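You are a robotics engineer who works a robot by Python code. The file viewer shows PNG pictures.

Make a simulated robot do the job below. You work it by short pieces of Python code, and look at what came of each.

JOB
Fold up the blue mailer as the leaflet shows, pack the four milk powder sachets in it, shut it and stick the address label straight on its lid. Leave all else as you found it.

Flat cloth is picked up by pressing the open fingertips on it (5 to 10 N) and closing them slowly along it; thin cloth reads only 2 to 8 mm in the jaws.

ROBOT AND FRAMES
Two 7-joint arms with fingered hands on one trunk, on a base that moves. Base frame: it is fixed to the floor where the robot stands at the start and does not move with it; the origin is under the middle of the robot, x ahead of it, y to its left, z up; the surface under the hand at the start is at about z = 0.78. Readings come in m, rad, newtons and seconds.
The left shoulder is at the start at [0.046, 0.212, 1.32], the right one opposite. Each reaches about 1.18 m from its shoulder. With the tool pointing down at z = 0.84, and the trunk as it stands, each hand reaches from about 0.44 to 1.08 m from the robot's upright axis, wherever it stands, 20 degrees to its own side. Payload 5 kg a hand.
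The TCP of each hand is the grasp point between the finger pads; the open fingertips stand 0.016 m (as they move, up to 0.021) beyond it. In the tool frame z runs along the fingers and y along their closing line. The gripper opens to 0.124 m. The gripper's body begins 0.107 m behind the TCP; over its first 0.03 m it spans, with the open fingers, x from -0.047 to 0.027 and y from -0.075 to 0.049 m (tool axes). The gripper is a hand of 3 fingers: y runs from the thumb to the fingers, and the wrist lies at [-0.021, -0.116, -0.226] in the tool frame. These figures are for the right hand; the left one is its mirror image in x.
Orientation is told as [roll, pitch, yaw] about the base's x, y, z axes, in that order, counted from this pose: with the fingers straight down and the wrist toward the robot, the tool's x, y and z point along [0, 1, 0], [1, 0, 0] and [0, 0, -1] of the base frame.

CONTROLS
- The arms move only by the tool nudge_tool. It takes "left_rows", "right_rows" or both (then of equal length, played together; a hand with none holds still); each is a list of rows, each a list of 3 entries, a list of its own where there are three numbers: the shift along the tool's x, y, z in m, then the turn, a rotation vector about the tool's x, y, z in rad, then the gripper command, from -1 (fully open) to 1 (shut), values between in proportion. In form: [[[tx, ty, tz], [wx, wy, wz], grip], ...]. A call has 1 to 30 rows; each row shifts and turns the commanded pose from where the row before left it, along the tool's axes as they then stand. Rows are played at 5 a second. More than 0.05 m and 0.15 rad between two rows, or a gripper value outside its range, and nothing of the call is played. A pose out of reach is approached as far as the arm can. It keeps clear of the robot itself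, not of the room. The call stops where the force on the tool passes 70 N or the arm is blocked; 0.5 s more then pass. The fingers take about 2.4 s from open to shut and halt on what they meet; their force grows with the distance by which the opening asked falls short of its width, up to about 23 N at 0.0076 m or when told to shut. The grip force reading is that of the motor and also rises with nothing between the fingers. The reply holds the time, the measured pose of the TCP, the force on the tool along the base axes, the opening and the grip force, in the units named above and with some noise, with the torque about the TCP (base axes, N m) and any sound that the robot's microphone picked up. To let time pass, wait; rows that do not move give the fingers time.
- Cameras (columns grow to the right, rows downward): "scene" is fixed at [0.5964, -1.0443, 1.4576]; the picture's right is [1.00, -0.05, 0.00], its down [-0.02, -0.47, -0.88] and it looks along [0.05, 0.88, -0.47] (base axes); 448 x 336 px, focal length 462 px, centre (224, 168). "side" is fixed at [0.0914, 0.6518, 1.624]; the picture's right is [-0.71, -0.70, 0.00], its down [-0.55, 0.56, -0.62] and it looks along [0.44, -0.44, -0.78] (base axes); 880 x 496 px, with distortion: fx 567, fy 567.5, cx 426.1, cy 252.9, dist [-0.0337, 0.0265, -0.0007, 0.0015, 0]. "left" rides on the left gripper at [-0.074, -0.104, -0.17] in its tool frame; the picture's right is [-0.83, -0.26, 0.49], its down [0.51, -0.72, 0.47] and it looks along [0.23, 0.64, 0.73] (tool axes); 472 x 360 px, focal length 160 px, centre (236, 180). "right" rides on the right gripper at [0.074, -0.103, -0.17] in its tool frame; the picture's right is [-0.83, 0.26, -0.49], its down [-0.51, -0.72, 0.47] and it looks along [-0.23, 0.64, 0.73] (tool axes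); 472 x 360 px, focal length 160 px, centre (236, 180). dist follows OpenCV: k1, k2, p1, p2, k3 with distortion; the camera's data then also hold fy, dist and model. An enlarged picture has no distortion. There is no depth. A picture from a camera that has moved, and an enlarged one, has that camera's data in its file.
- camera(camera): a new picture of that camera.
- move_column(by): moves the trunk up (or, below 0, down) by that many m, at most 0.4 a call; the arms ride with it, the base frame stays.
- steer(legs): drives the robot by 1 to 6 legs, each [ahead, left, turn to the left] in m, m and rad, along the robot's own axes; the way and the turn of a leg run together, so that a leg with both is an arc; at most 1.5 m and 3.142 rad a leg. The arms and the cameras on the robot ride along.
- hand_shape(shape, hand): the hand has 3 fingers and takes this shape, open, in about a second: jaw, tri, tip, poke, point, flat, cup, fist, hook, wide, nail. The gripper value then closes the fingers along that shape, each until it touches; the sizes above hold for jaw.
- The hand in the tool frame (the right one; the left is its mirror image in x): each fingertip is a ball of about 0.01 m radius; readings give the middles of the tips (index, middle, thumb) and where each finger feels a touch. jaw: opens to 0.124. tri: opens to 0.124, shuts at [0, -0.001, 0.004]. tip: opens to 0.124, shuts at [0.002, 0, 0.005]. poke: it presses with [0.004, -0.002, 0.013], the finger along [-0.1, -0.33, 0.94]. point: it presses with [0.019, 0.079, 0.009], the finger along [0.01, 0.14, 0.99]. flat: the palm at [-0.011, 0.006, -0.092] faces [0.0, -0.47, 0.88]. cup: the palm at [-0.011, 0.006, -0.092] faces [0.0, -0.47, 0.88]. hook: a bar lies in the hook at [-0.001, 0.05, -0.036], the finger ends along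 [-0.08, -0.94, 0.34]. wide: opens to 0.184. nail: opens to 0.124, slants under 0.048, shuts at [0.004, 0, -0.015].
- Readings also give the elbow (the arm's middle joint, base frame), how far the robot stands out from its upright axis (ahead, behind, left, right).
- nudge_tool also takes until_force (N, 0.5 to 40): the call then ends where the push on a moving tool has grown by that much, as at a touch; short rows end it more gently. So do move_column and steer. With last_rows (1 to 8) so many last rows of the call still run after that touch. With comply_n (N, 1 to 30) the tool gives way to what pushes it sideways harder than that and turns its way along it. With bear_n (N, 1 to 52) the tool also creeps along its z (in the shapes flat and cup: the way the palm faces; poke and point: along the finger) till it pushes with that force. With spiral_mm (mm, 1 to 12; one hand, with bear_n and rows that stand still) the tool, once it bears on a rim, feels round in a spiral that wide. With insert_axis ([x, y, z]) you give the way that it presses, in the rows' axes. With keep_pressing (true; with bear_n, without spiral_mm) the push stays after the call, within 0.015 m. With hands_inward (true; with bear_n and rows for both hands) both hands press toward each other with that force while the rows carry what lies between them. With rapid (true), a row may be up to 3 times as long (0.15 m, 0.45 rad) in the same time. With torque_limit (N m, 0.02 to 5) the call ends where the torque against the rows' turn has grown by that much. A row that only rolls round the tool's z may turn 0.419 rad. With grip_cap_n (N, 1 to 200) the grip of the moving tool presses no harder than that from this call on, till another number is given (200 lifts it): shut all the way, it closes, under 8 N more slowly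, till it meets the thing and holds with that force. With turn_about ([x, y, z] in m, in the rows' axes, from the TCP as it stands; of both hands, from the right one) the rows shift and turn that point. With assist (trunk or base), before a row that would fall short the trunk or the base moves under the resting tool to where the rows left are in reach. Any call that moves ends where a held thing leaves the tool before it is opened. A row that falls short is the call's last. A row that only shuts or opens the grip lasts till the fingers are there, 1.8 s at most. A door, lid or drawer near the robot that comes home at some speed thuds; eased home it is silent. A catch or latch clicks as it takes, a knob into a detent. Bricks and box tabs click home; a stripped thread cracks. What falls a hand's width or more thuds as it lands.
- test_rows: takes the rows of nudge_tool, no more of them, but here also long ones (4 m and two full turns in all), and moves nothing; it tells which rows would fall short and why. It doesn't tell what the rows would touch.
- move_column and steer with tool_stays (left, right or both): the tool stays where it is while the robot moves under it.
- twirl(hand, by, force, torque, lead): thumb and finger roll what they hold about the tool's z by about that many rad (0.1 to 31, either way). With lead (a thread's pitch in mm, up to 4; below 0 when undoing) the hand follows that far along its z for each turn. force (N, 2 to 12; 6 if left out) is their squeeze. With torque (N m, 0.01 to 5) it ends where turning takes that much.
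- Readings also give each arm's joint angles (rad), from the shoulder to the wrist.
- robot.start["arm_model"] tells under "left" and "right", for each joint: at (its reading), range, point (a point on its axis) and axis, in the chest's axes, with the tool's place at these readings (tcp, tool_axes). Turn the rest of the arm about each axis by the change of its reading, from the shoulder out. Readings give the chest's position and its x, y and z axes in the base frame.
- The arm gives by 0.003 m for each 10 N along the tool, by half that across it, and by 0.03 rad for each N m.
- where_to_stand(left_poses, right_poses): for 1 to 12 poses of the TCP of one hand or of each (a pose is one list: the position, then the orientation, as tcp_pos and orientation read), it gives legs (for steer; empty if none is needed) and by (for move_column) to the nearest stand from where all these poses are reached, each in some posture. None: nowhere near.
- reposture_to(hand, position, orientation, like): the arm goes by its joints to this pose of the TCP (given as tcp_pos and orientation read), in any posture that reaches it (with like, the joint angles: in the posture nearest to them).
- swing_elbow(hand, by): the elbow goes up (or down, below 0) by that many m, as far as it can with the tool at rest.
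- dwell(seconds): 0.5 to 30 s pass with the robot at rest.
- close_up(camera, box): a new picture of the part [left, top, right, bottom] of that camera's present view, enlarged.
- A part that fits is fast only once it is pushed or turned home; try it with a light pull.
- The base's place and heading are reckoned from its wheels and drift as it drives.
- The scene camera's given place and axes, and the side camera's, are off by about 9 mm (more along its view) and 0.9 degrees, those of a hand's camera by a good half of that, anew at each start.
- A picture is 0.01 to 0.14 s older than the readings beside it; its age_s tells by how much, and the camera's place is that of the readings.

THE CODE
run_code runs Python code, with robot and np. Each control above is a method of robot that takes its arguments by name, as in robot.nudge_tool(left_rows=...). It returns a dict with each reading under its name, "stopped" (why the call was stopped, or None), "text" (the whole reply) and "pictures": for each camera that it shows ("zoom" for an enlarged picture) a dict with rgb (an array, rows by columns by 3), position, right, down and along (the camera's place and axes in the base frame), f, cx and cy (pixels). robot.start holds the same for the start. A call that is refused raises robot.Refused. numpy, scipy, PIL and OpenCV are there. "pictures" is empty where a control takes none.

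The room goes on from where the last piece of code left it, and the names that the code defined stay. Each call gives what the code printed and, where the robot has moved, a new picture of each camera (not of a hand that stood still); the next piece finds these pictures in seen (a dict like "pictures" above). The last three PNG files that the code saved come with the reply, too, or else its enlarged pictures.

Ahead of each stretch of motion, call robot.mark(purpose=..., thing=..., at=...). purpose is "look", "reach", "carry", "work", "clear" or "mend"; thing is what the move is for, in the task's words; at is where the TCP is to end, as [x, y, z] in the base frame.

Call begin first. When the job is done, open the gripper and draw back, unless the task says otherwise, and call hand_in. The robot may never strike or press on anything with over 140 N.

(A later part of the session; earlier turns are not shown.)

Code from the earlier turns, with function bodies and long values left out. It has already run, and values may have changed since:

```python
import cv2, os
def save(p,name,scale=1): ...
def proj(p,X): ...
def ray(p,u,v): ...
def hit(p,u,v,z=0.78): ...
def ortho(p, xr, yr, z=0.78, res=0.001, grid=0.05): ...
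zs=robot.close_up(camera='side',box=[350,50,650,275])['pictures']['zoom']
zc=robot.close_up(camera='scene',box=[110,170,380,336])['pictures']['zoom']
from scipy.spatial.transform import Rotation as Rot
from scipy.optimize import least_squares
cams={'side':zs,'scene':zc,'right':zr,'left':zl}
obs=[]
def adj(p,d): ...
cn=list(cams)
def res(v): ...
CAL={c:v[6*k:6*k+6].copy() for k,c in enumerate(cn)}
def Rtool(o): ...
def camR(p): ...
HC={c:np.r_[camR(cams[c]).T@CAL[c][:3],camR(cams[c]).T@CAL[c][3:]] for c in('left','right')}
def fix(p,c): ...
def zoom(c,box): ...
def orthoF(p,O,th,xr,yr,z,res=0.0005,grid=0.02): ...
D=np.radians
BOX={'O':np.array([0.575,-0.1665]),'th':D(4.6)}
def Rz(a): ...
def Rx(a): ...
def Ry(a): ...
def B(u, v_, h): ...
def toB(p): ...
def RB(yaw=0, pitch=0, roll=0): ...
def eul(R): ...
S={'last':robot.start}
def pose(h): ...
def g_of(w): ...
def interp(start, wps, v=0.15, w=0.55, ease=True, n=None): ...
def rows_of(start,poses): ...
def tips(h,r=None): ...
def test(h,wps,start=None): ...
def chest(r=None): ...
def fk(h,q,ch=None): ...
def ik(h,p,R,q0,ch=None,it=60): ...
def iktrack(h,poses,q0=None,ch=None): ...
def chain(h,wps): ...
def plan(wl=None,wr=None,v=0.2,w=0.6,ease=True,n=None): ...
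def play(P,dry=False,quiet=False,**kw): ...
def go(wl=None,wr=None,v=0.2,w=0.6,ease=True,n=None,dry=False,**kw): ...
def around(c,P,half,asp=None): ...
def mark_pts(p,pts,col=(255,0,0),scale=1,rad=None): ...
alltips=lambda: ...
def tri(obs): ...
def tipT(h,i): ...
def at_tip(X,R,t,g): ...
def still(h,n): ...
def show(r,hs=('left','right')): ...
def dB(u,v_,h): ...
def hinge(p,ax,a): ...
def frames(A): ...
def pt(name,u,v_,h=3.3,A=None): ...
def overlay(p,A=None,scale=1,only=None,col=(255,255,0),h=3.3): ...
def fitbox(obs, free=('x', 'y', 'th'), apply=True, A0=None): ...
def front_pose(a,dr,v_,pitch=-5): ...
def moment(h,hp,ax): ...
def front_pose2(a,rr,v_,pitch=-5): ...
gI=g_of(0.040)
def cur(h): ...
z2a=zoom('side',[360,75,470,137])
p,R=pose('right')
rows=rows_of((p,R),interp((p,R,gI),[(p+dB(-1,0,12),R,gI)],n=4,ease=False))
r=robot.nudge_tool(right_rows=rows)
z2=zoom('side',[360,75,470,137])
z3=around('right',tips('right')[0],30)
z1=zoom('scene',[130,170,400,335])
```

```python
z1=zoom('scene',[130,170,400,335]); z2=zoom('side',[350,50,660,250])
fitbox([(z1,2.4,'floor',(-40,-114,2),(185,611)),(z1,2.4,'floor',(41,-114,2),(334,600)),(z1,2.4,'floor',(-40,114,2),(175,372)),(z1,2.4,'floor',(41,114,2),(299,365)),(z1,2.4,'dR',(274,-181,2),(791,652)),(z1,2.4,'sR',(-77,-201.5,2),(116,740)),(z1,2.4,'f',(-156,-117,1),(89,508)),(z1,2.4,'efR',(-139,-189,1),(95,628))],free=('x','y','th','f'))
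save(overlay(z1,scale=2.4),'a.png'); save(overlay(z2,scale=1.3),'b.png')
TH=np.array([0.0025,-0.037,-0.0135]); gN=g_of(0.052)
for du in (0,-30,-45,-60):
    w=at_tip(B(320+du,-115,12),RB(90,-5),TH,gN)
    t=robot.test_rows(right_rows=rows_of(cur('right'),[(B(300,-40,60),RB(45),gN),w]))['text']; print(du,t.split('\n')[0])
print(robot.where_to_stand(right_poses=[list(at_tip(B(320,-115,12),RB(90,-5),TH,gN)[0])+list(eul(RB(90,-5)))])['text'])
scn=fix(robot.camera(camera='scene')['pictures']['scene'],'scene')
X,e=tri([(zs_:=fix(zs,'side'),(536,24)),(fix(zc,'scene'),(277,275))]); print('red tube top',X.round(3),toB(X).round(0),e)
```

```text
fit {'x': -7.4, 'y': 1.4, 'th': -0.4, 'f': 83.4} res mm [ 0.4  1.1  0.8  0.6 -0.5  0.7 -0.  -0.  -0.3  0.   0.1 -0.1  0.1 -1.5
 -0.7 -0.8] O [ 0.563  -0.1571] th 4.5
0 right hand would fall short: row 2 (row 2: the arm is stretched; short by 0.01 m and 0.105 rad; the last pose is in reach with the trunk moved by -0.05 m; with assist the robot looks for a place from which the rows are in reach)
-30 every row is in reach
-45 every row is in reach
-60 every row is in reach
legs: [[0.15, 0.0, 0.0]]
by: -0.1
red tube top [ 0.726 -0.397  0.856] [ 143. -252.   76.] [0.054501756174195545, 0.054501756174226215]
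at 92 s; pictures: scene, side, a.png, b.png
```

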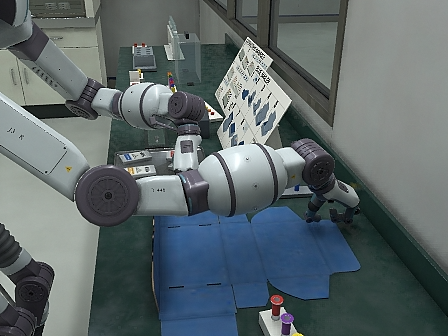

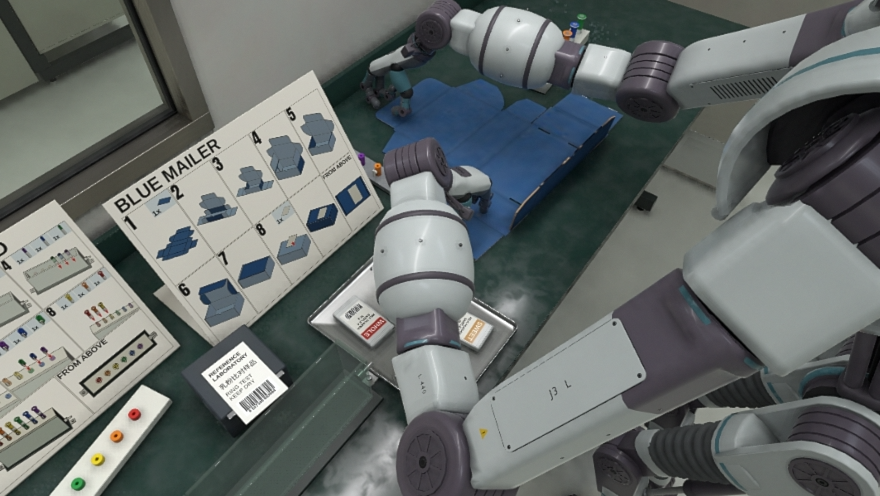

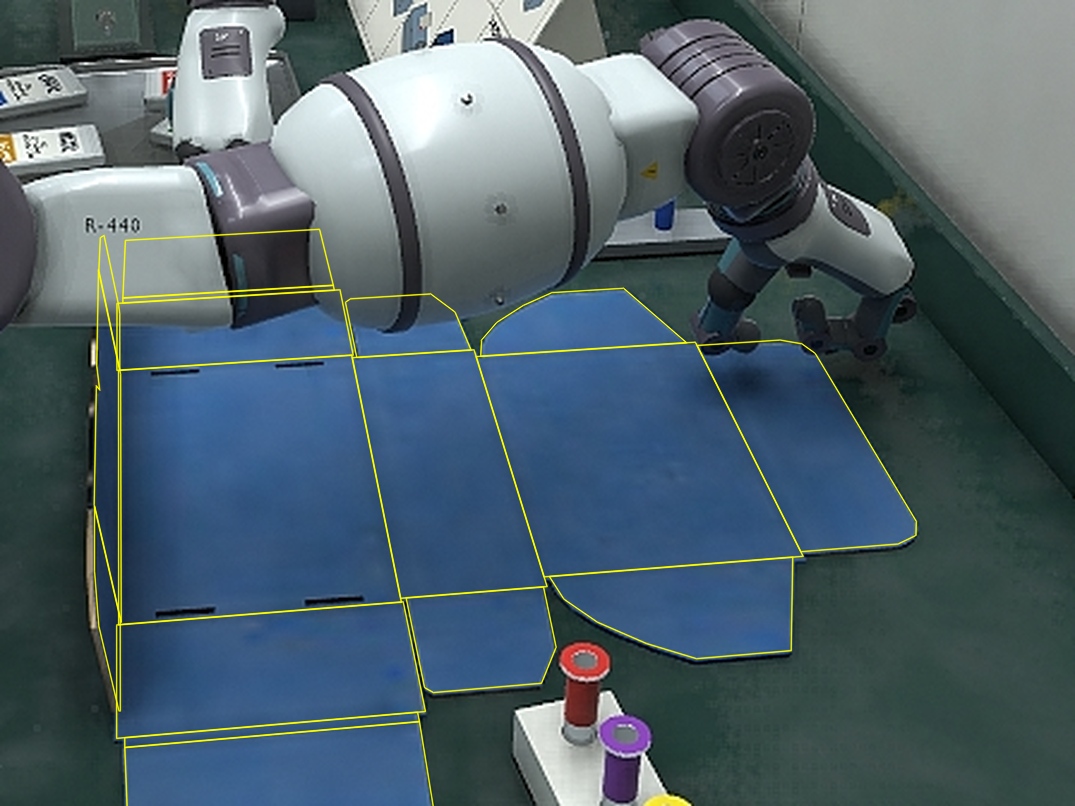

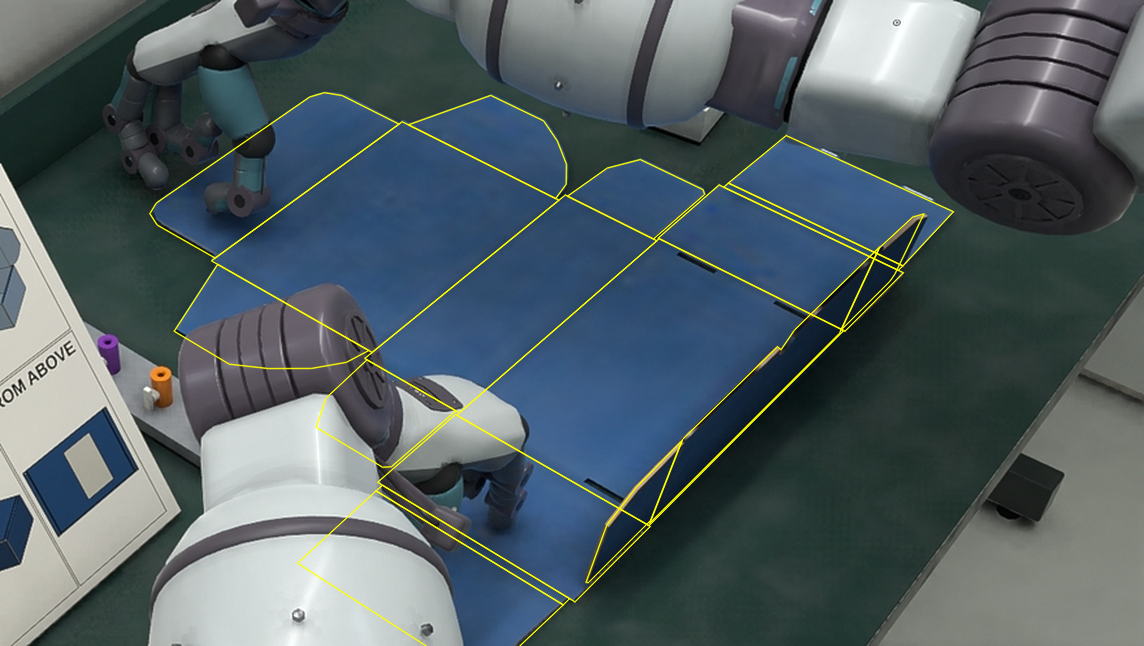

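```python
gH=g_of(0.055)
wl=[(B(-2,225,35),RB(-88),g_of(0.10)),(B(5,110,32),RB(-82),g_of(0.062)),(B(10,48,11),RB(-80),gH)]
wr=[(B(340,50,40),RB(15,3,8),g_of(0.045)),(B(300,-35,45),RB(55,-2,0),gN),at_tip(B(282,-120,32),RB(90,-5),TH,gN)]
P=plan(wl,wr,v=0.18); play(P,dry=True)
robot.mark(purpose='mend',thing='blue mailer',at=B(10,48,6).tolist())
r=play(P); print(r['right_joint angles'],r['right_elbow'],r['left_elbow'])
robot.mark(purpose='carry',thing='blue mailer',at=B(-30,48,6).tolist())
p,R=pose('left')
rows=still('left',4)+rows_of((p,R),interp((p,R,gH),[(p+dB(-40,0,0),R,gH)],n=7))
r=robot.nudge_tool(left_rows=rows,bear_n=14,keep_pressing=True); show(r)
BOX['O']=BOX['O']+dB(-39,0,0)[:2]
z1=zoom('scene',[110,170,380,335]); save(overlay(z1,scale=2.4),'a.png')
z2=zoom('side',[370,60,680,260]); save(overlay(z2,scale=1.3),'b.png')
z3=around('right',tips('right')[2],90); save(overlay(z3,scale=2),'c.png')
```

```text
rows 16 ['every row is in reach', 'left fingertips at the last pose, as now bent (base frame): [[0.583, -0.166, 0.777], [0.581, -0.102, 0.842], [0.55, -0.037, 0.784]]']
t 98.0 stopped: None
  left box [10.4 49.1  6.3] ori [  0.    1.5 -75.3] F(box) [-0.  -0.3  1.8] w 0.0549 gf 0.0 idx [14.1 13.3 13.6] thumb [ 2.1 85.8 16.9]
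    touch [[9.3, 15.4, 3.2], None, None]
  right box [284.7 -81.   21.2] ori [ 0.  -5.  94.4] F(box) [ 0.  -1.  -0.5] w 0.0508 gf 0.1 idx [281.5 -46.3  36.3] thumb [ 281.4 -117.6   31.9]
[1.312, 0.314, -0.586, 0.581, 1.386, -1.522, -1.676] [0.4464, -0.3412, 1.0908] [0.2776, 0.3267, 0.9161]
t 100.7 stopped: None
  left box [-28.   47.2   6.2] ori [  0.1   0.2 -75.1] F(box) [ 5.7 -2.5 13.6] w 0.0549 gf 0.1 idx [-22.7   8.6  15. ] thumb [-36.6  83.9  17.2]
    touch [[-27.4, 9.4, 2.4], None, None]
  right box [284.6 -81.7  21.7] ori [ 0.  -4.9 94.3] F(box) [ 1.4  0.2 -0.1] w 0.0508 gf 0.0 idx [281.5 -47.   36.7] thumb [ 281.3 -118.3   32.4]
   {'left_still pressing with': 14}
at 101 s; pictures: scene, right, left, side, a.png, b.png, c.png
```

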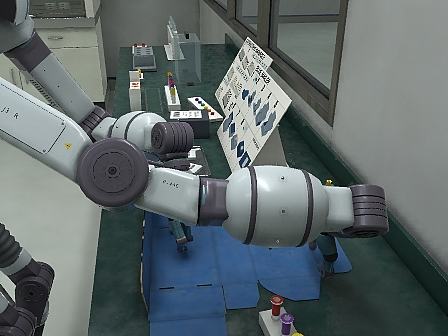

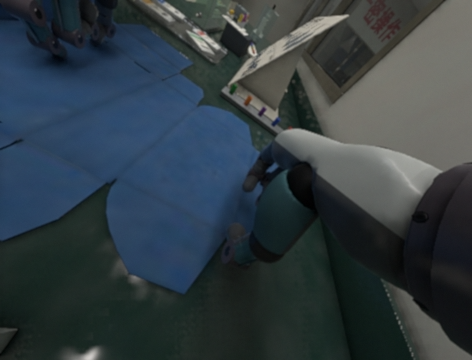

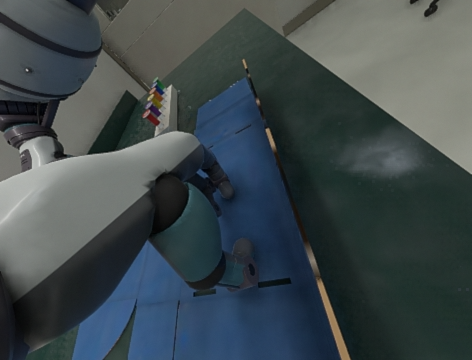

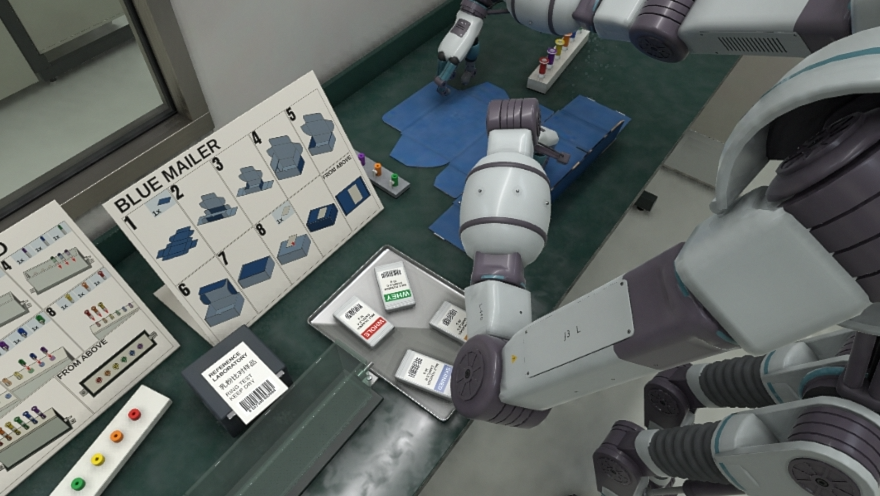

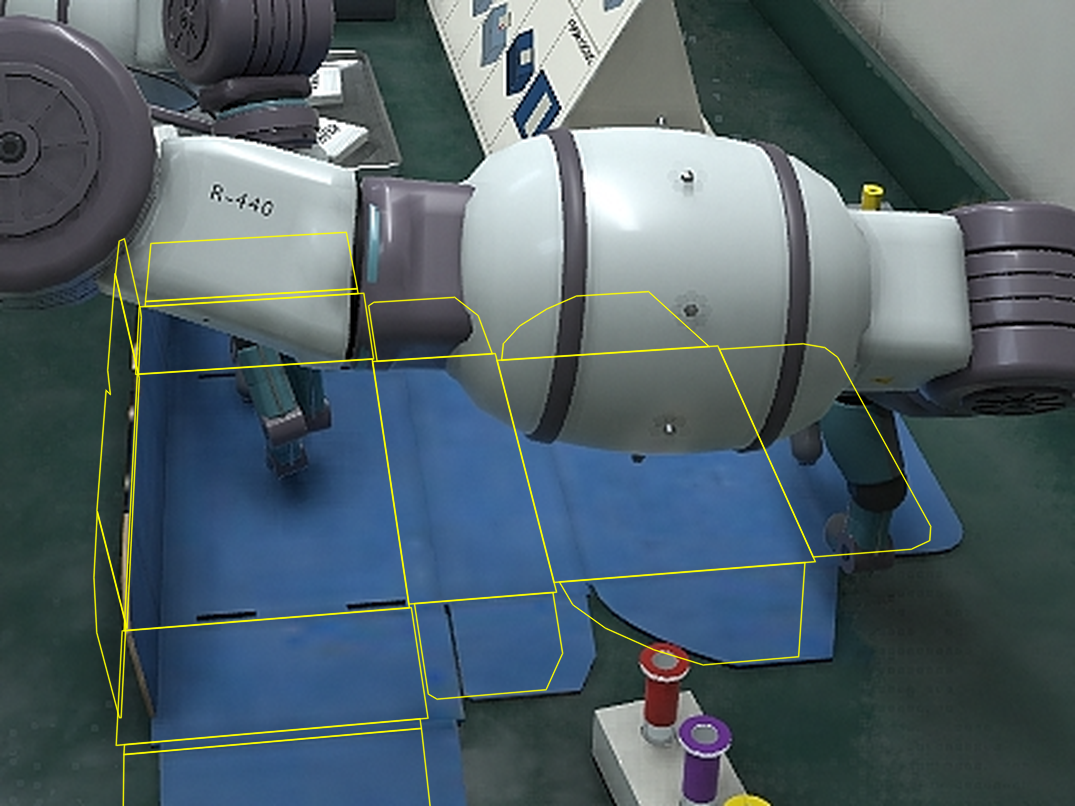

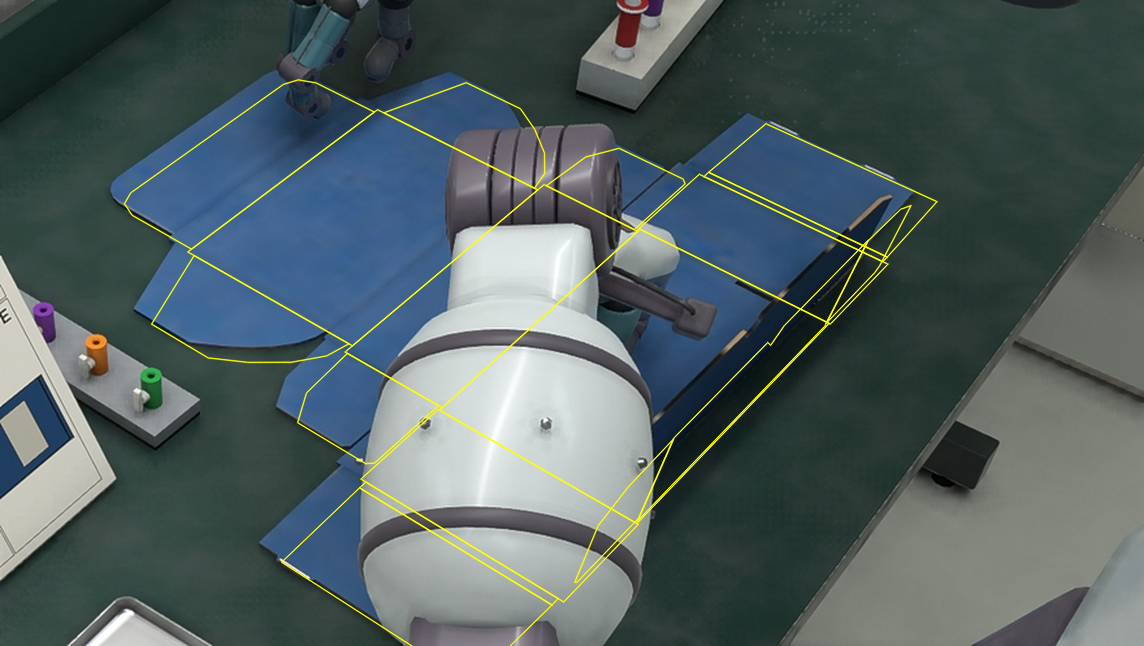

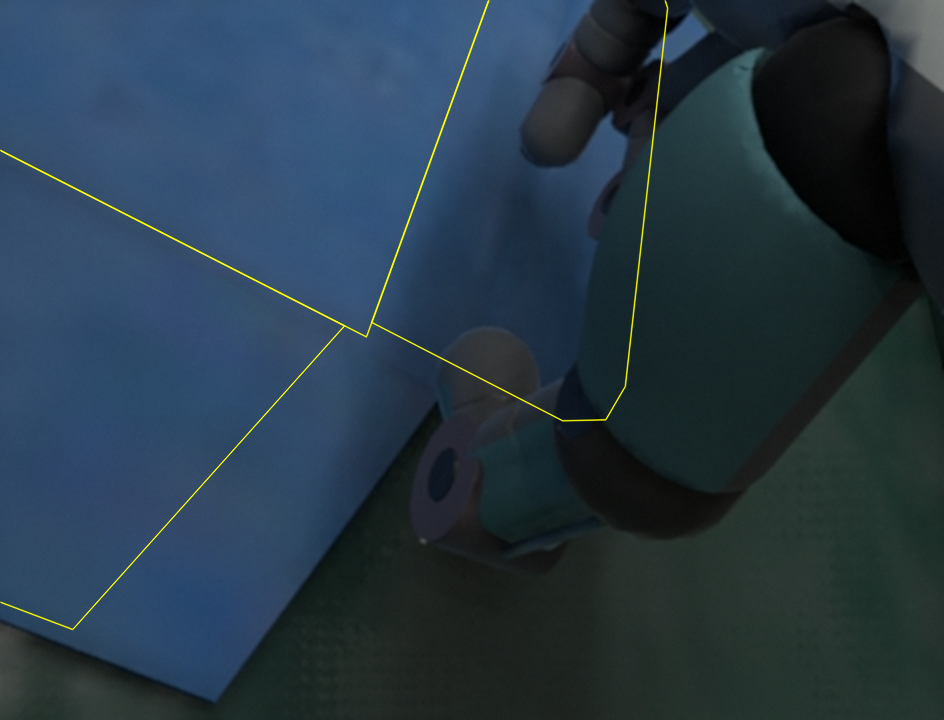

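```python
fitbox([(z1,2.4,'floor',(-40,-114,2),(226,616)),(z1,2.4,'floor',(41,-114,2),(376,604)),(z1,2.4,'dR',(274,-181,2),(833,658)),(z1,2.4,'sR',(77,-201.5,2),(465,718)),(z1,2.4,'sR',(-77,-201.5,2),(152,742)),(z2,1.3,'s2L',(71,287,2),(259,544)),(z2,1.3,'dL',(274,181,2),(135,308)),(z2,1.3,'s2R',(71,-287,2),(748,114)),(z2,1.3,'dR',(274,-181,2),(449,73))])
print('dust corner by hand cam',toB(hit(z3,216/2,701/2,0.7825)).round(1))
show(S['last'])
w=at_tip(B(322,-116,12),RB(90,-5),TH,gN)
print(robot.test_rows(right_rows=rows_of(cur('right'),[w]))['text'].split('\n')[0])
print(iktrack('right',[w]))
save(overlay(z3,scale=2),'c.png')
```

```text
fit {'x': 18.8, 'y': 0.2, 'th': -0.4} res mm [ 0.1  0.8  0.5  1.2 -0.3  0.8 -1.2  0.6 -0.1  1.5 -1.1  0.5 -1.6  1.3
 -1.   0.6  0.5  0.1] O [ 0.5429 -0.16  ] th 4.14
dust corner by hand cam [ 284.5 -180.1    2.5]
t 100.7 stopped: None
  left box [-8.  48.5  6.2] ori [  0.1   0.2 -75.1] F(box) [ 5.7 -2.4 13.6] w 0.0549 gf 0.1 idx [-2.5  9.9 15. ] thumb [-16.8  85.2  17.2]
    touch [[-7.2, 10.7, 2.4], None, None]
  right box [305.4 -78.5  21.7] ori [ 0.  -4.9 94.3] F(box) [ 1.4  0.2 -0.1] w 0.0508 gf 0.0 idx [302.  -43.8  36.7] thumb [ 302.3 -115.1   32.4]
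   {'left_still pressing with': 14}
right hand would fall short: row 1 (row 1: the arm is stretched; short by 0.004 m and 0.0 rad; the last pose is in reach with the trunk moved by -0.15 m; with assist the robot looks for a place from which the rows are in reach)
[(array([ 1.44386114,  0.20974831, -0.59889193,  0.22566124,  1.37206684,
       -1.47323543, -1.86286048]), np.float64(0.003851389099900355))]
at 101 s; pictures: scene, side, c.png
```

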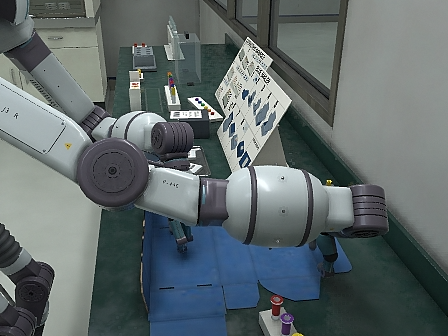

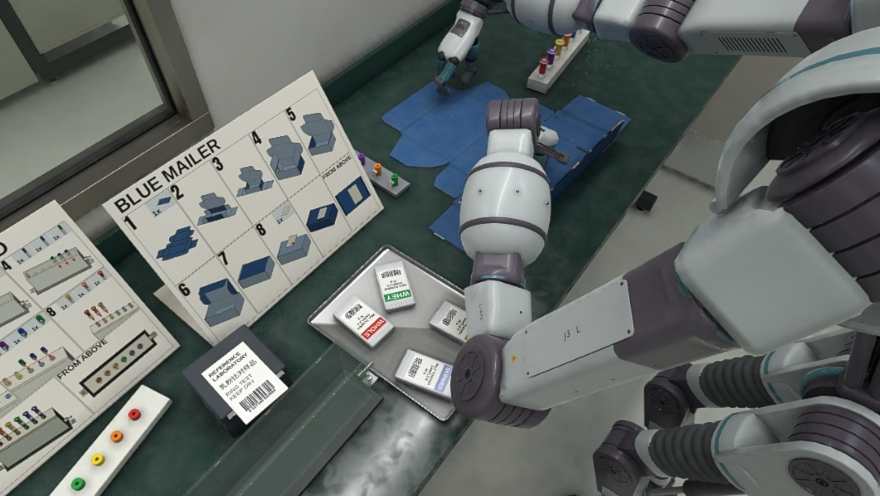

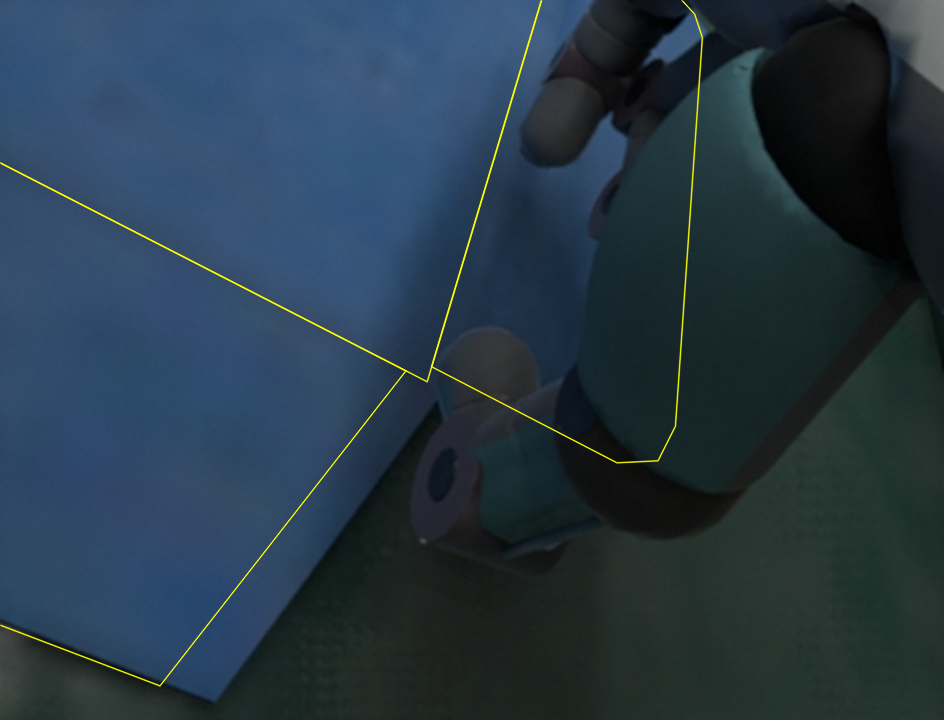

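```python
RAW={}
def rawzoom(c,box): return robot.close_up(camera=c,box=box)['pictures']['zoom']
RAW['r1']=rawzoom('right',[0,60,300,310]); RAW['l1']=rawzoom('left',[130,70,330,340]); RAW['r2']=rawzoom('right',[205,160,285,270]); 
def ov(k,c,sc): 
    p=fix(RAW[k],c); im=overlay(p,scale=sc); 
    for X in alltips():
        if (X-p['position'])@p['along']>0.03:
            u,v_=proj(p,X)*sc; cv2.circle(im,(int(u),int(v_)),int(0.0095*p['f']*sc/((X-p['position'])@p['along'])),(255,0,0),1)
    return im
save(ov('r1','right',2.6),'a.png'); save(ov('l1','left',2.6),'b.png'); save(ov('r2','right',2.6),'c.png')
print(S['last']['left_fingertips'],S['last']['right_fingertips'])
```

```text
[[-0.0018, 0.0389, -0.0089], [0.0135, -0.0038, -0.0576], [-0.0018, -0.0377, -0.0109]] [[0.0032, 0.0358, -0.012], [-0.0132, -0.0041, -0.0566], [0.0032, -0.0356, -0.0138]]
at 101 s; pictures: a.png, b.png, c.png
```

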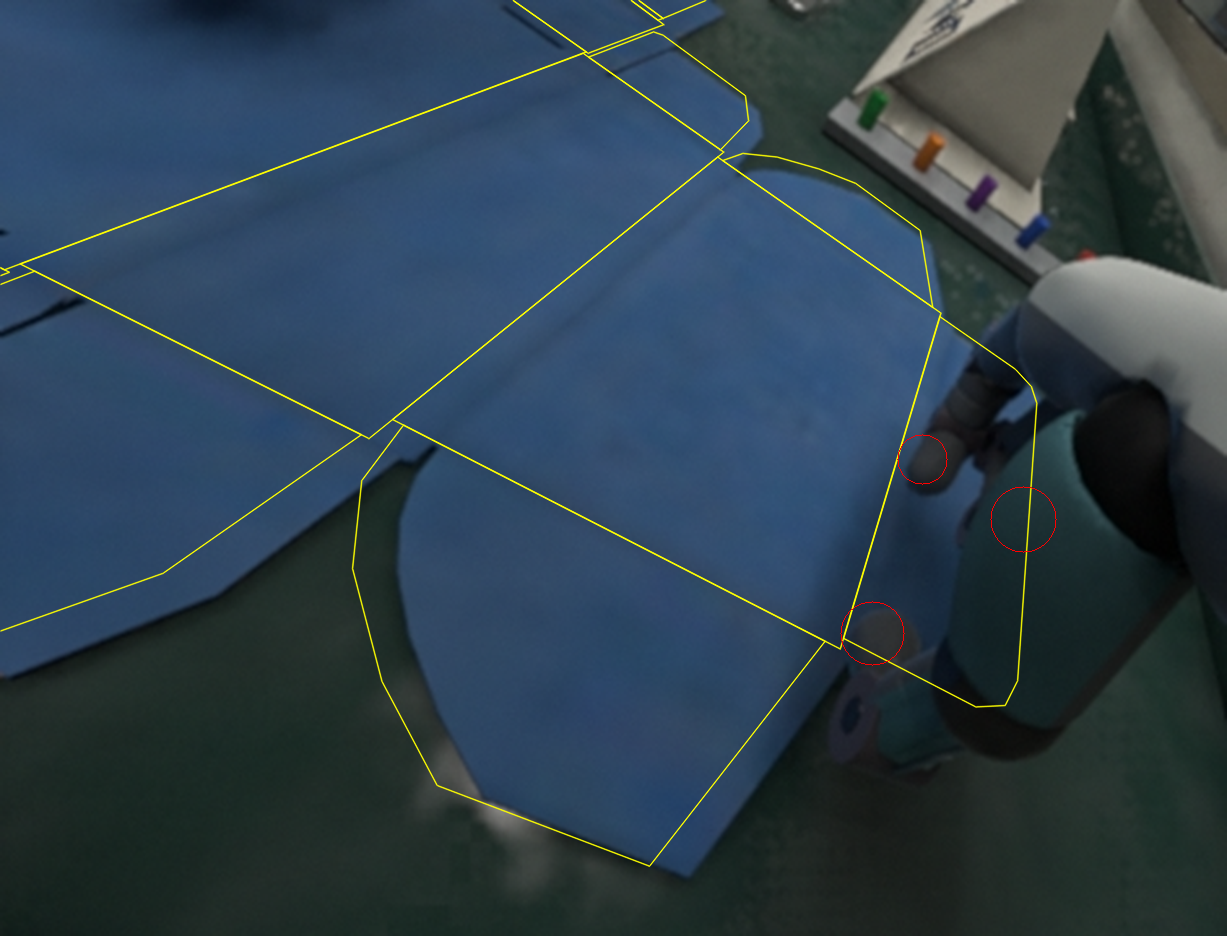

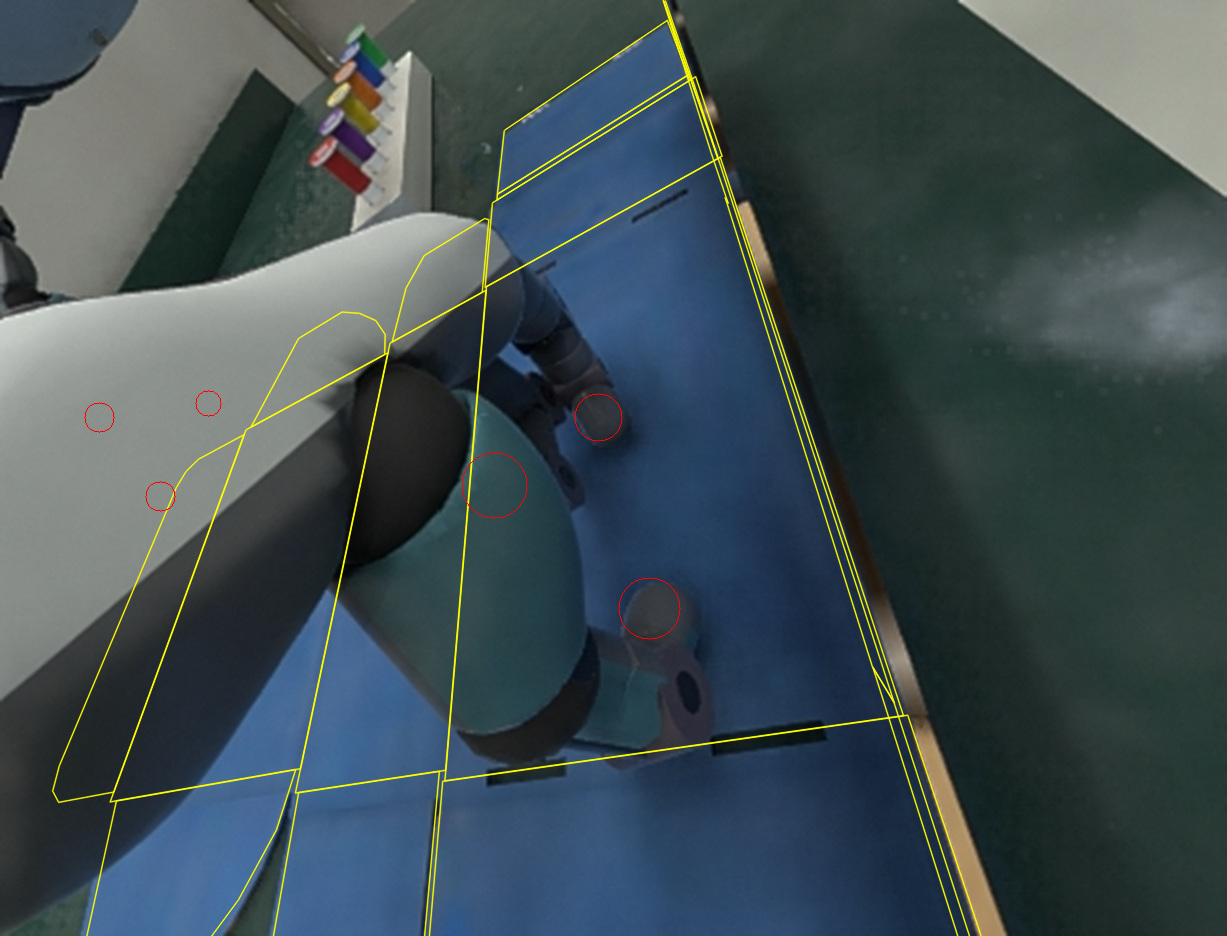

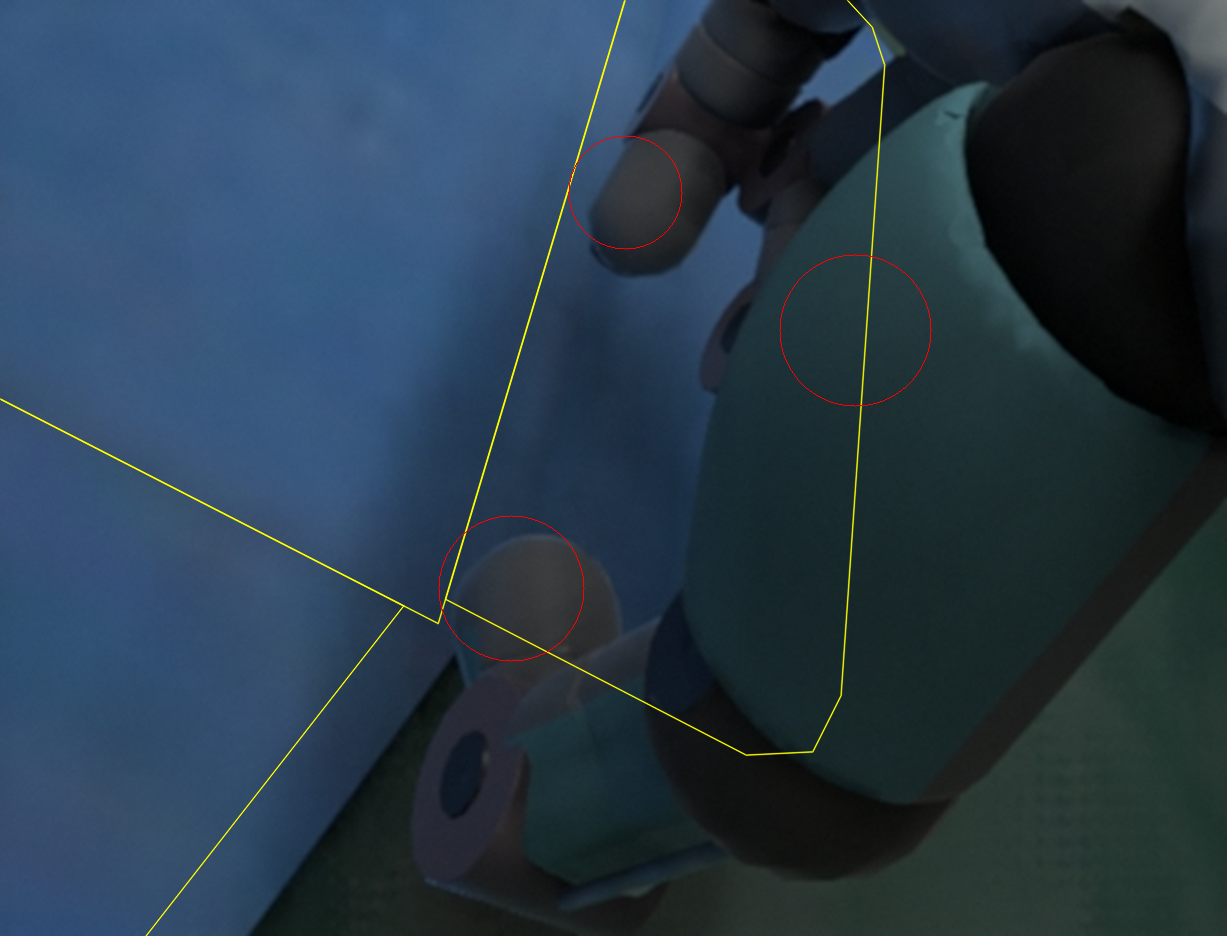

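```python
MP=dict(A=(41,114),B=(-40,114),C=(41,-114),D=(-40,-114),E=(71,287),F=(-71,287),G=(274,181),H=(305,109),I=(305,-109),J=(274,-181),K=(-156,117),L=(-156,-117),M=(77,-201.5),N=(77,201.5),O=(-77,201.5),P=(-77,-201.5),Q=(71,-287),R=(223,-181),S=(139,189),T=(160,-109),U=(152,-164))
def unfix(p,c):
    q=dict(p); R=Rot.from_rotvec(-CAL[c][3:]).as_matrix(); q['position']=p['position']-CAL[c][:3]
    for k in('right','down','along'): q[k]=R@p[k]
    return q
OB=[(0,n,c,cams[c],uv) for n,c,uv in obs]
a1=unfix(z1,'scene'); a2=unfix(z2,'side')
for n,uv in dict(D=(226,616),C=(376,604),J=(833,658),M=(465,718),P=(152,742)).items(): OB.append((1,n,'scene',a1,np.array(uv)/2.4))
for n,uv in dict(E=(259,544),G=(135,308),Q=(748,114),J=(449,73)).items(): OB.append((1,n,'side',a2,np.array(uv)/1.3))
for n,uv in dict(J=(689,877),R=(483,797),A=(533,27),N=(723,14),S=(760,112),T=(436,449),U=(219,596)).items(): OB.append((1,n,'right',RAW['r1'],np.array(uv)/2.6))
for n,uv in dict(B=(768,738),D=(660,205),Q=(505,130),M=(493,204)).items(): OB.append((1,n,'left',RAW['l1'],np.array(uv)/2.6))
KN=[('right',RAW['r2'],np.array((536,619))/2.6,tips('right')[2]),('right',RAW['r2'],np.array((643,218))/2.6,tips('right')[0]),('left',RAW['l1'],np.array((661,617))/2.6,tips('left')[2]),('left',RAW['l1'],np.array((603,420))/2.6,tips('left')[0])]
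Xt=np.array([0.575,-0.1665,0.78])+Rz(D(4.6))@np.array([-0.176,-0.061,0.052])
KN+=[('scene',a1,proj(z1,Xt)+np.array([-21,25])/5442*z1['f'],Xt),('side',a2,proj(z2,Xt)+np.array([12,-1])/3992*z2['f'],Xt)]
nm=list(MP)
def camadj(p,c,d):
    if c in('side','scene'): return adj(p,d)
    R=camR(p); return adj(p,np.r_[R@d[:3],R@d[3:]])
def res2(v):
    out=[]; dd={c:v[6*k:6*k+6] for k,c in enumerate(cn)}
    for c in cn:
        s_=1 if c in('side','scene') else 0.55
        out+=list(dd[c][:3]/(0.006*s_))+list(dd[c][3:]/(0.009*s_))
    sc_=v[30]; off=v[31:].reshape(-1,2); out+=list(off.ravel()/0.7); out.append((sc_-1)/0.02)
    for e,n,c,p,uv in OB:
        x,y,t=v[24+3*e:27+3*e]; X=np.array([x,y,0.7828])+Rz(t)@np.r_[np.array(MP[n])*sc_+off[nm.index(n)],0]/1000
        q=camadj(p,c,dd[c]); out+=list((proj(q,X)-uv)*((X-q['position'])@q['along'])/q['f']/0.0009)
    for c,p,uv,X in KN:
        q=camadj(p,c,dd[c]); out+=list((proj(q,X)-uv)*((X-q['position'])@q['along'])/q['f']/0.0013)
    return np.array(out)
v0=np.r_[np.zeros(24),0.575,-0.166,D(4.6),*BOX['O'],BOX['th'],1,np.zeros(2*len(nm))]
s=least_squares(res2,v0,x_scale=np.r_[np.full(31,0.003),np.ones(2*len(nm))]); v2=s.x
print(s.cost,len(s.fun)); 
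for k,c in enumerate(cn): print(c,v2[6*k:6*k+6].round(4))
print(v2[24:31].round(4),np.degrees(v2[[26,29]]),s.fun[-12:].round(1))
```

```text
460.36298456619244 215
side [-0.0076  0.0098  0.0063 -0.002   0.0076  0.0065]
scene [ 0.0053  0.0087  0.0007  0.0217 -0.0073  0.0113]
right [-0.0038 -0.0027 -0.0013 -0.011  -0.0034 -0.0194]
left [-0.0065 -0.005   0.0119 -0.0029 -0.007  -0.0012]
[ 0.5776 -0.1615  0.085   0.547  -0.1545  0.0683  0.9994] [4.86961647 3.91128401] [ 1.7  3.2  2.8  2.4  0.4 -1.6  1.6 -1.5 -0.3 -1.4  1.   0.3]
at 101 s; pictures: none, as the robot has not moved
```

```python
f=s.fun[24+2*len(nm)+1:]
for i,(e,n,c,p,uv) in enumerate(OB):
    if np.abs(f[2*i:2*i+2]).max()>2.5: print(e,n,c,f[2*i:2*i+2].round(1))
print(v2[31:].reshape(-1,2).round(1).tolist())
print(RAW['r1']['position'],pose('right')[0]+pose('right')[1]@np.array([0.074,-0.103,-0.17]))
print(RAW['l1']['position'],pose('left')[0]+pose('left')[1]@np.array([-0.074,-0.104,-0.17]))
for h in('left','right'): print(fk(h,S['last'][h+'_joint angles'])[0],pose(h)[0])
print(S['last']['robot x, y, heading'])
```

```text
1 E side [-2.8 -1.6]
1 A right [ 5.5 -6.6]
1 N right [-19.5  12.4]
1 S right [ 5.6 -6. ]
[[-0.3, -0.5], [-0.2, 0.2], [-0.2, 0.4], [0.2, -0.3], [-0.5, -0.0], [1.0, -0.2], [-0.8, 0.4], [-0.0, 1.2], [0.1, -0.5], [-0.1, 0.8], [0.1, -0.3], [-0.3, -0.1], [0.3, -0.0], [1.7, 2.2], [-0.1, 0.5], [0.2, 0.0], [-0.1, -0.3], [-0.3, 0.4], [-0.5, -2.1], [-0.4, -1.3], [0.1, -0.4]]
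[ 0.7889 -0.3376  0.9618] [ 0.78810426 -0.3384897   0.96234178]
[ 0.4329 -0.0312  0.9562] [ 0.43288906 -0.03137807  0.9563629 ]
[ 0.53103611 -0.11023665  0.78628564] [ 0.5314 -0.1122  0.7862]
[ 0.85381854 -0.21376233  0.80284519] [ 0.8531 -0.2162  0.8017]
[-0.0039, -0.0013, 0.002]
at 101 s; pictures: none, as the robot has not moved
```

```python
OB=[(e,'E' if (e==1 and n=='N') else n,c,p,uv) for e,n,c,p,uv in OB]
s=least_squares(res2,v0,x_scale=np.r_[np.full(31,0.003),np.ones(2*len(nm))]); v2=s.x
print(s.cost,len(s.fun)); 
for k,c in enumerate(cn): print(c,v2[6*k:6*k+6].round(4))
print(v2[24:31].round(4),np.degrees(v2[[26,29]]),s.fun[-12:].round(1))
f=s.fun[24+2*len(nm)+1:]
for i,(e,n,c,p,uv) in enumerate(OB):
    if np.abs(f[2*i:2*i+2]).max()>2: print(e,n,c,f[2*i:2*i+2].round(1))
CAL_OLD={k:x.copy() for k,x in CAL.items()}
for k,c in enumerate(cn):
    if c in('side','scene'): CAL[c]=v2[6*k:6*k+6].copy()
    else: HC[c]=v2[6*k:6*k+6].copy()
BOX['O']=v2[27:29].copy(); BOX['th']=v2[29]
show(S['last'])
save(ov('r1','right',2.2),'a.png'); save(ov('l1','left',2.2),'b.png')
```

```text
46.94008280527907 215
side [-0.0089  0.0132  0.0067 -0.0024  0.004   0.0033]
scene [ 0.0016  0.0026  0.0059  0.0206 -0.007   0.0055]
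right [-0.0012  0.002  -0.0063  0.0021  0.004  -0.0033]
left [-0.0056 -0.0043  0.0131  0.0032 -0.0096 -0.0006]
[ 0.5786 -0.1625  0.0784  0.5466 -0.1563  0.0711  1.0051] [4.49142607 4.07154883] [-0.5  0.2 -0.5  0.7  0.1 -0.8  1.3 -1.   0.3 -1.5  0.6  0.2]
t 100.7 stopped: None
  left box [-12.   45.1   6.2] ori [  0.1   0.2 -75.1] F(box) [ 5.7 -2.4 13.6] w 0.0549 gf 0.1 idx [-6.5  6.5 15. ] thumb [-20.9  81.7  17.2]
    touch [[-11.2, 7.2, 2.4], None, None]
  right box [301.5 -81.5  21.7] ori [ 0.  -4.9 94.3] F(box) [ 1.4  0.2 -0.1] w 0.0508 gf 0.0 idx [298.2 -46.9  36.7] thumb [ 298.4 -118.2   32.4]
   {'left_still pressing with': 14}
at 101 s; pictures: a.png, b.png
```

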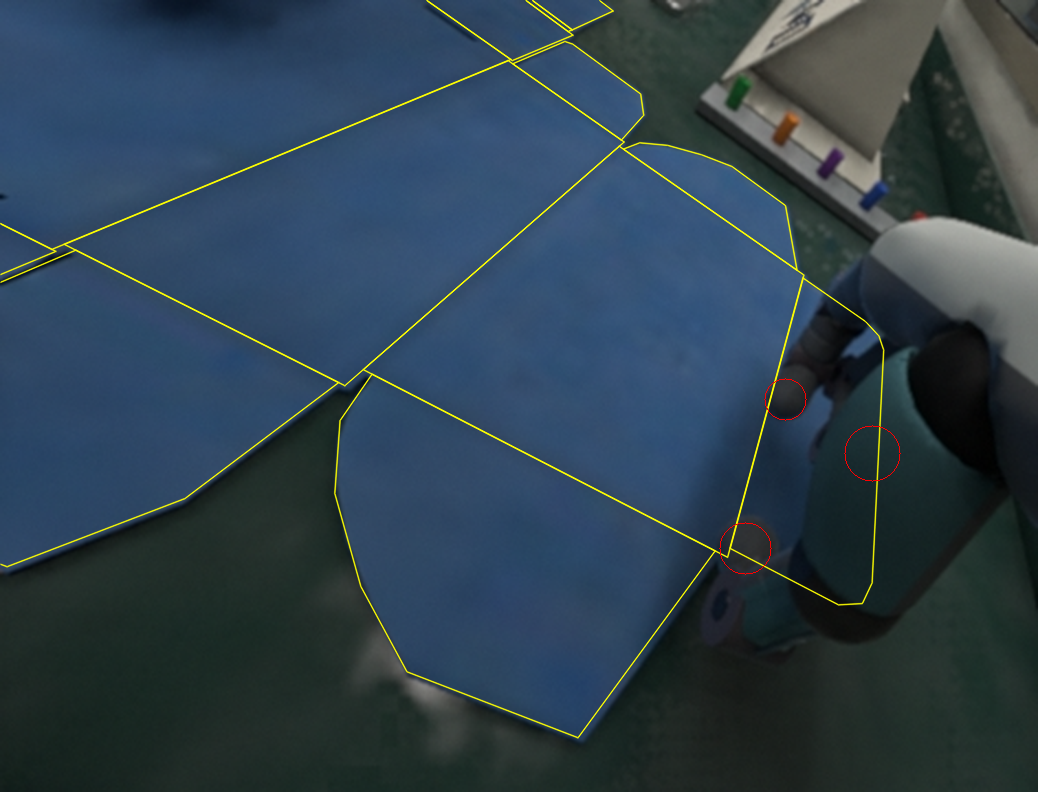

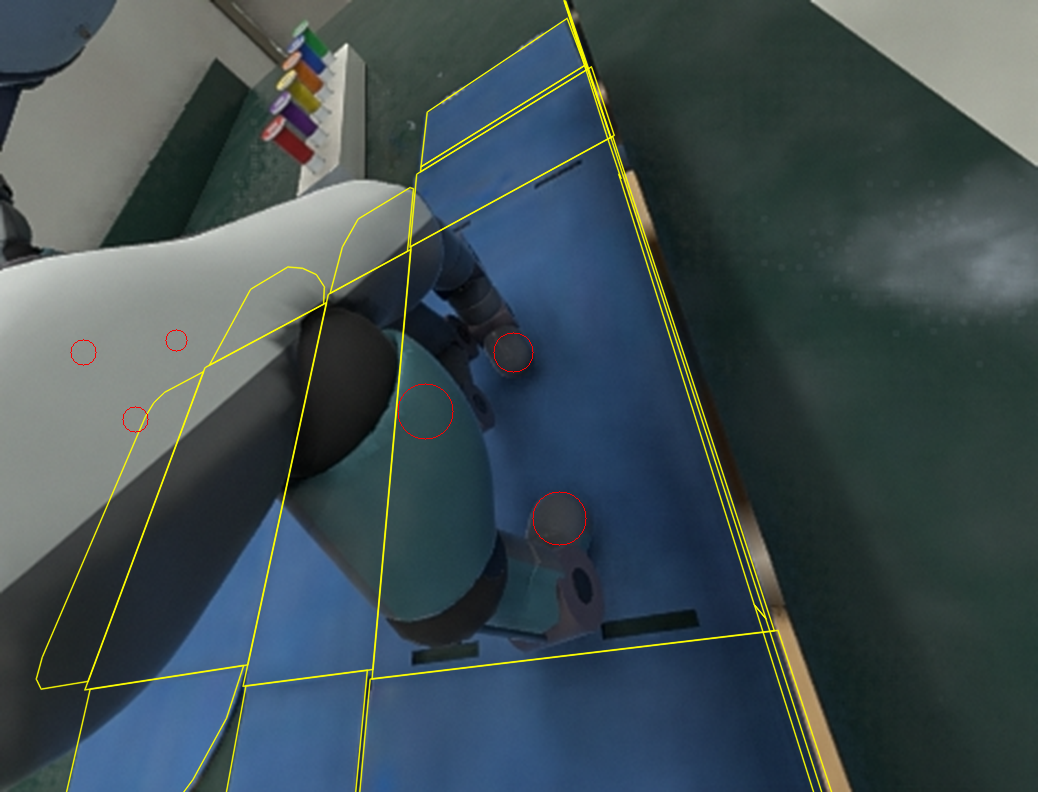

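```python
for u_,yaw in ((305,90),(312,90),(318,90),(325,90),(335,90),(350,90),(320,85),(320,80)):
    w=at_tip(B(u_,-116,12),RB(yaw,-5),TH,gN)
    print(u_,yaw,robot.test_rows(right_rows=rows_of(cur('right'),[w]))['text'].split('\n')[0][:170],iktrack('right',[w])[0][0][3].round(2))
```

```text
305 90 every row is in reach 0.44
312 90 every row is in reach 0.31
318 90 right hand would fall short: row 1 (row 1: joint 4 at its end (1 is at the shoulder); short by 0.004 m and 0.0 rad; the last pose is in reach with the trunk moved by -0.1 0.2
325 90 right hand would fall short: row 1 (row 1: the arm is stretched; short by 0.01 m and 0.0 rad; the last pose is in reach with the trunk moved by -0.15 m; with assist the r 0.1
335 90 right hand would fall short: row 1 (row 1: the arm is stretched; short by 0.02 m and 0.0 rad; the last pose is in reach with the trunk moved by -0.05 m; with assist the r 0.03
350 90 right hand would fall short: row 1 (row 1: the arm is stretched; short by 0.034 m and 0.0 rad; the last pose is in reach with the trunk moved by -0.05 m; with assist the  0.03
320 85 every row is in reach 0.31
320 80 every row is in reach 0.46
at 101 s; pictures: scene, side
```

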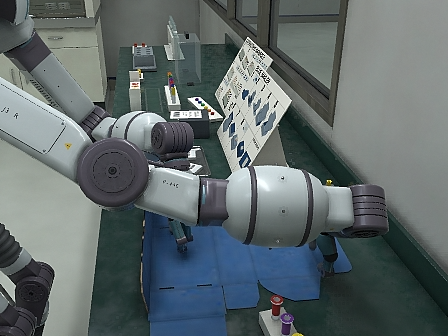

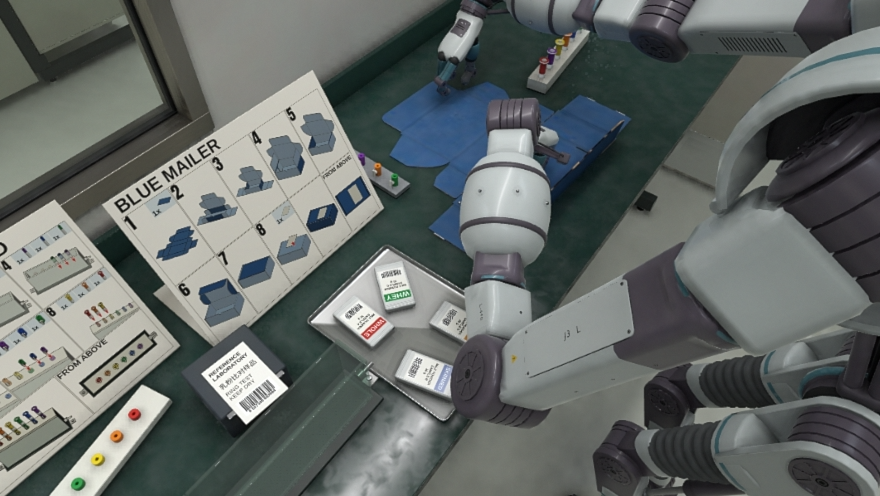

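```python
robot.mark(purpose='reach',thing='lid of the mailer',at=at_tip(B(326,-118,12),RB(90,-5),TH,gN)[0].tolist())
r=robot.move_column(by=-0.04,tool_stays='both'); show(r); print(r['chest position'],r['left_elbow'],r['right_joint angles'],r['left_wrist_torque'])
w=at_tip(B(326,-119,16),RB(90,-5),TH,gN)
print(robot.test_rows(right_rows=rows_of(cur('right'),[w]))['text'].split('\n')[0][:170],iktrack('right',[w])[0][0].round(2))
```

```text
t 102.0 stopped: None
  left box [-13.5  46.2   5.5] ori [  0.1   0.6 -75.2] F(box) [ 2.7 -2.6 10.4] w 0.0543 gf 0.1 idx [-8.4 10.  14. ] thumb [-22.3  82.8  16.8]
    touch [[-13.0, 12.5, 3.6], None, None]
  right box [301.4 -81.1  22.3] ori [ 0.  -4.9 94.3] F(box) [ 0.2  1.  -0.9] w 0.0508 gf 0.0 idx [298.1 -46.5  37.3] thumb [ 298.4 -117.8   33. ]
   {'left_still pressing with': 14}
[0.0441, 0.0003, 1.284] [0.2695, 0.3322, 0.8623] [1.354, 0.389, -0.585, 0.813, 1.415, -1.564, -1.529] [-0.39, -0.03, 0.06]
every row is in reach [ 1.44  0.31 -0.6   0.58  1.4  -1.54 -1.65]
at 102 s; pictures: scene, side
```

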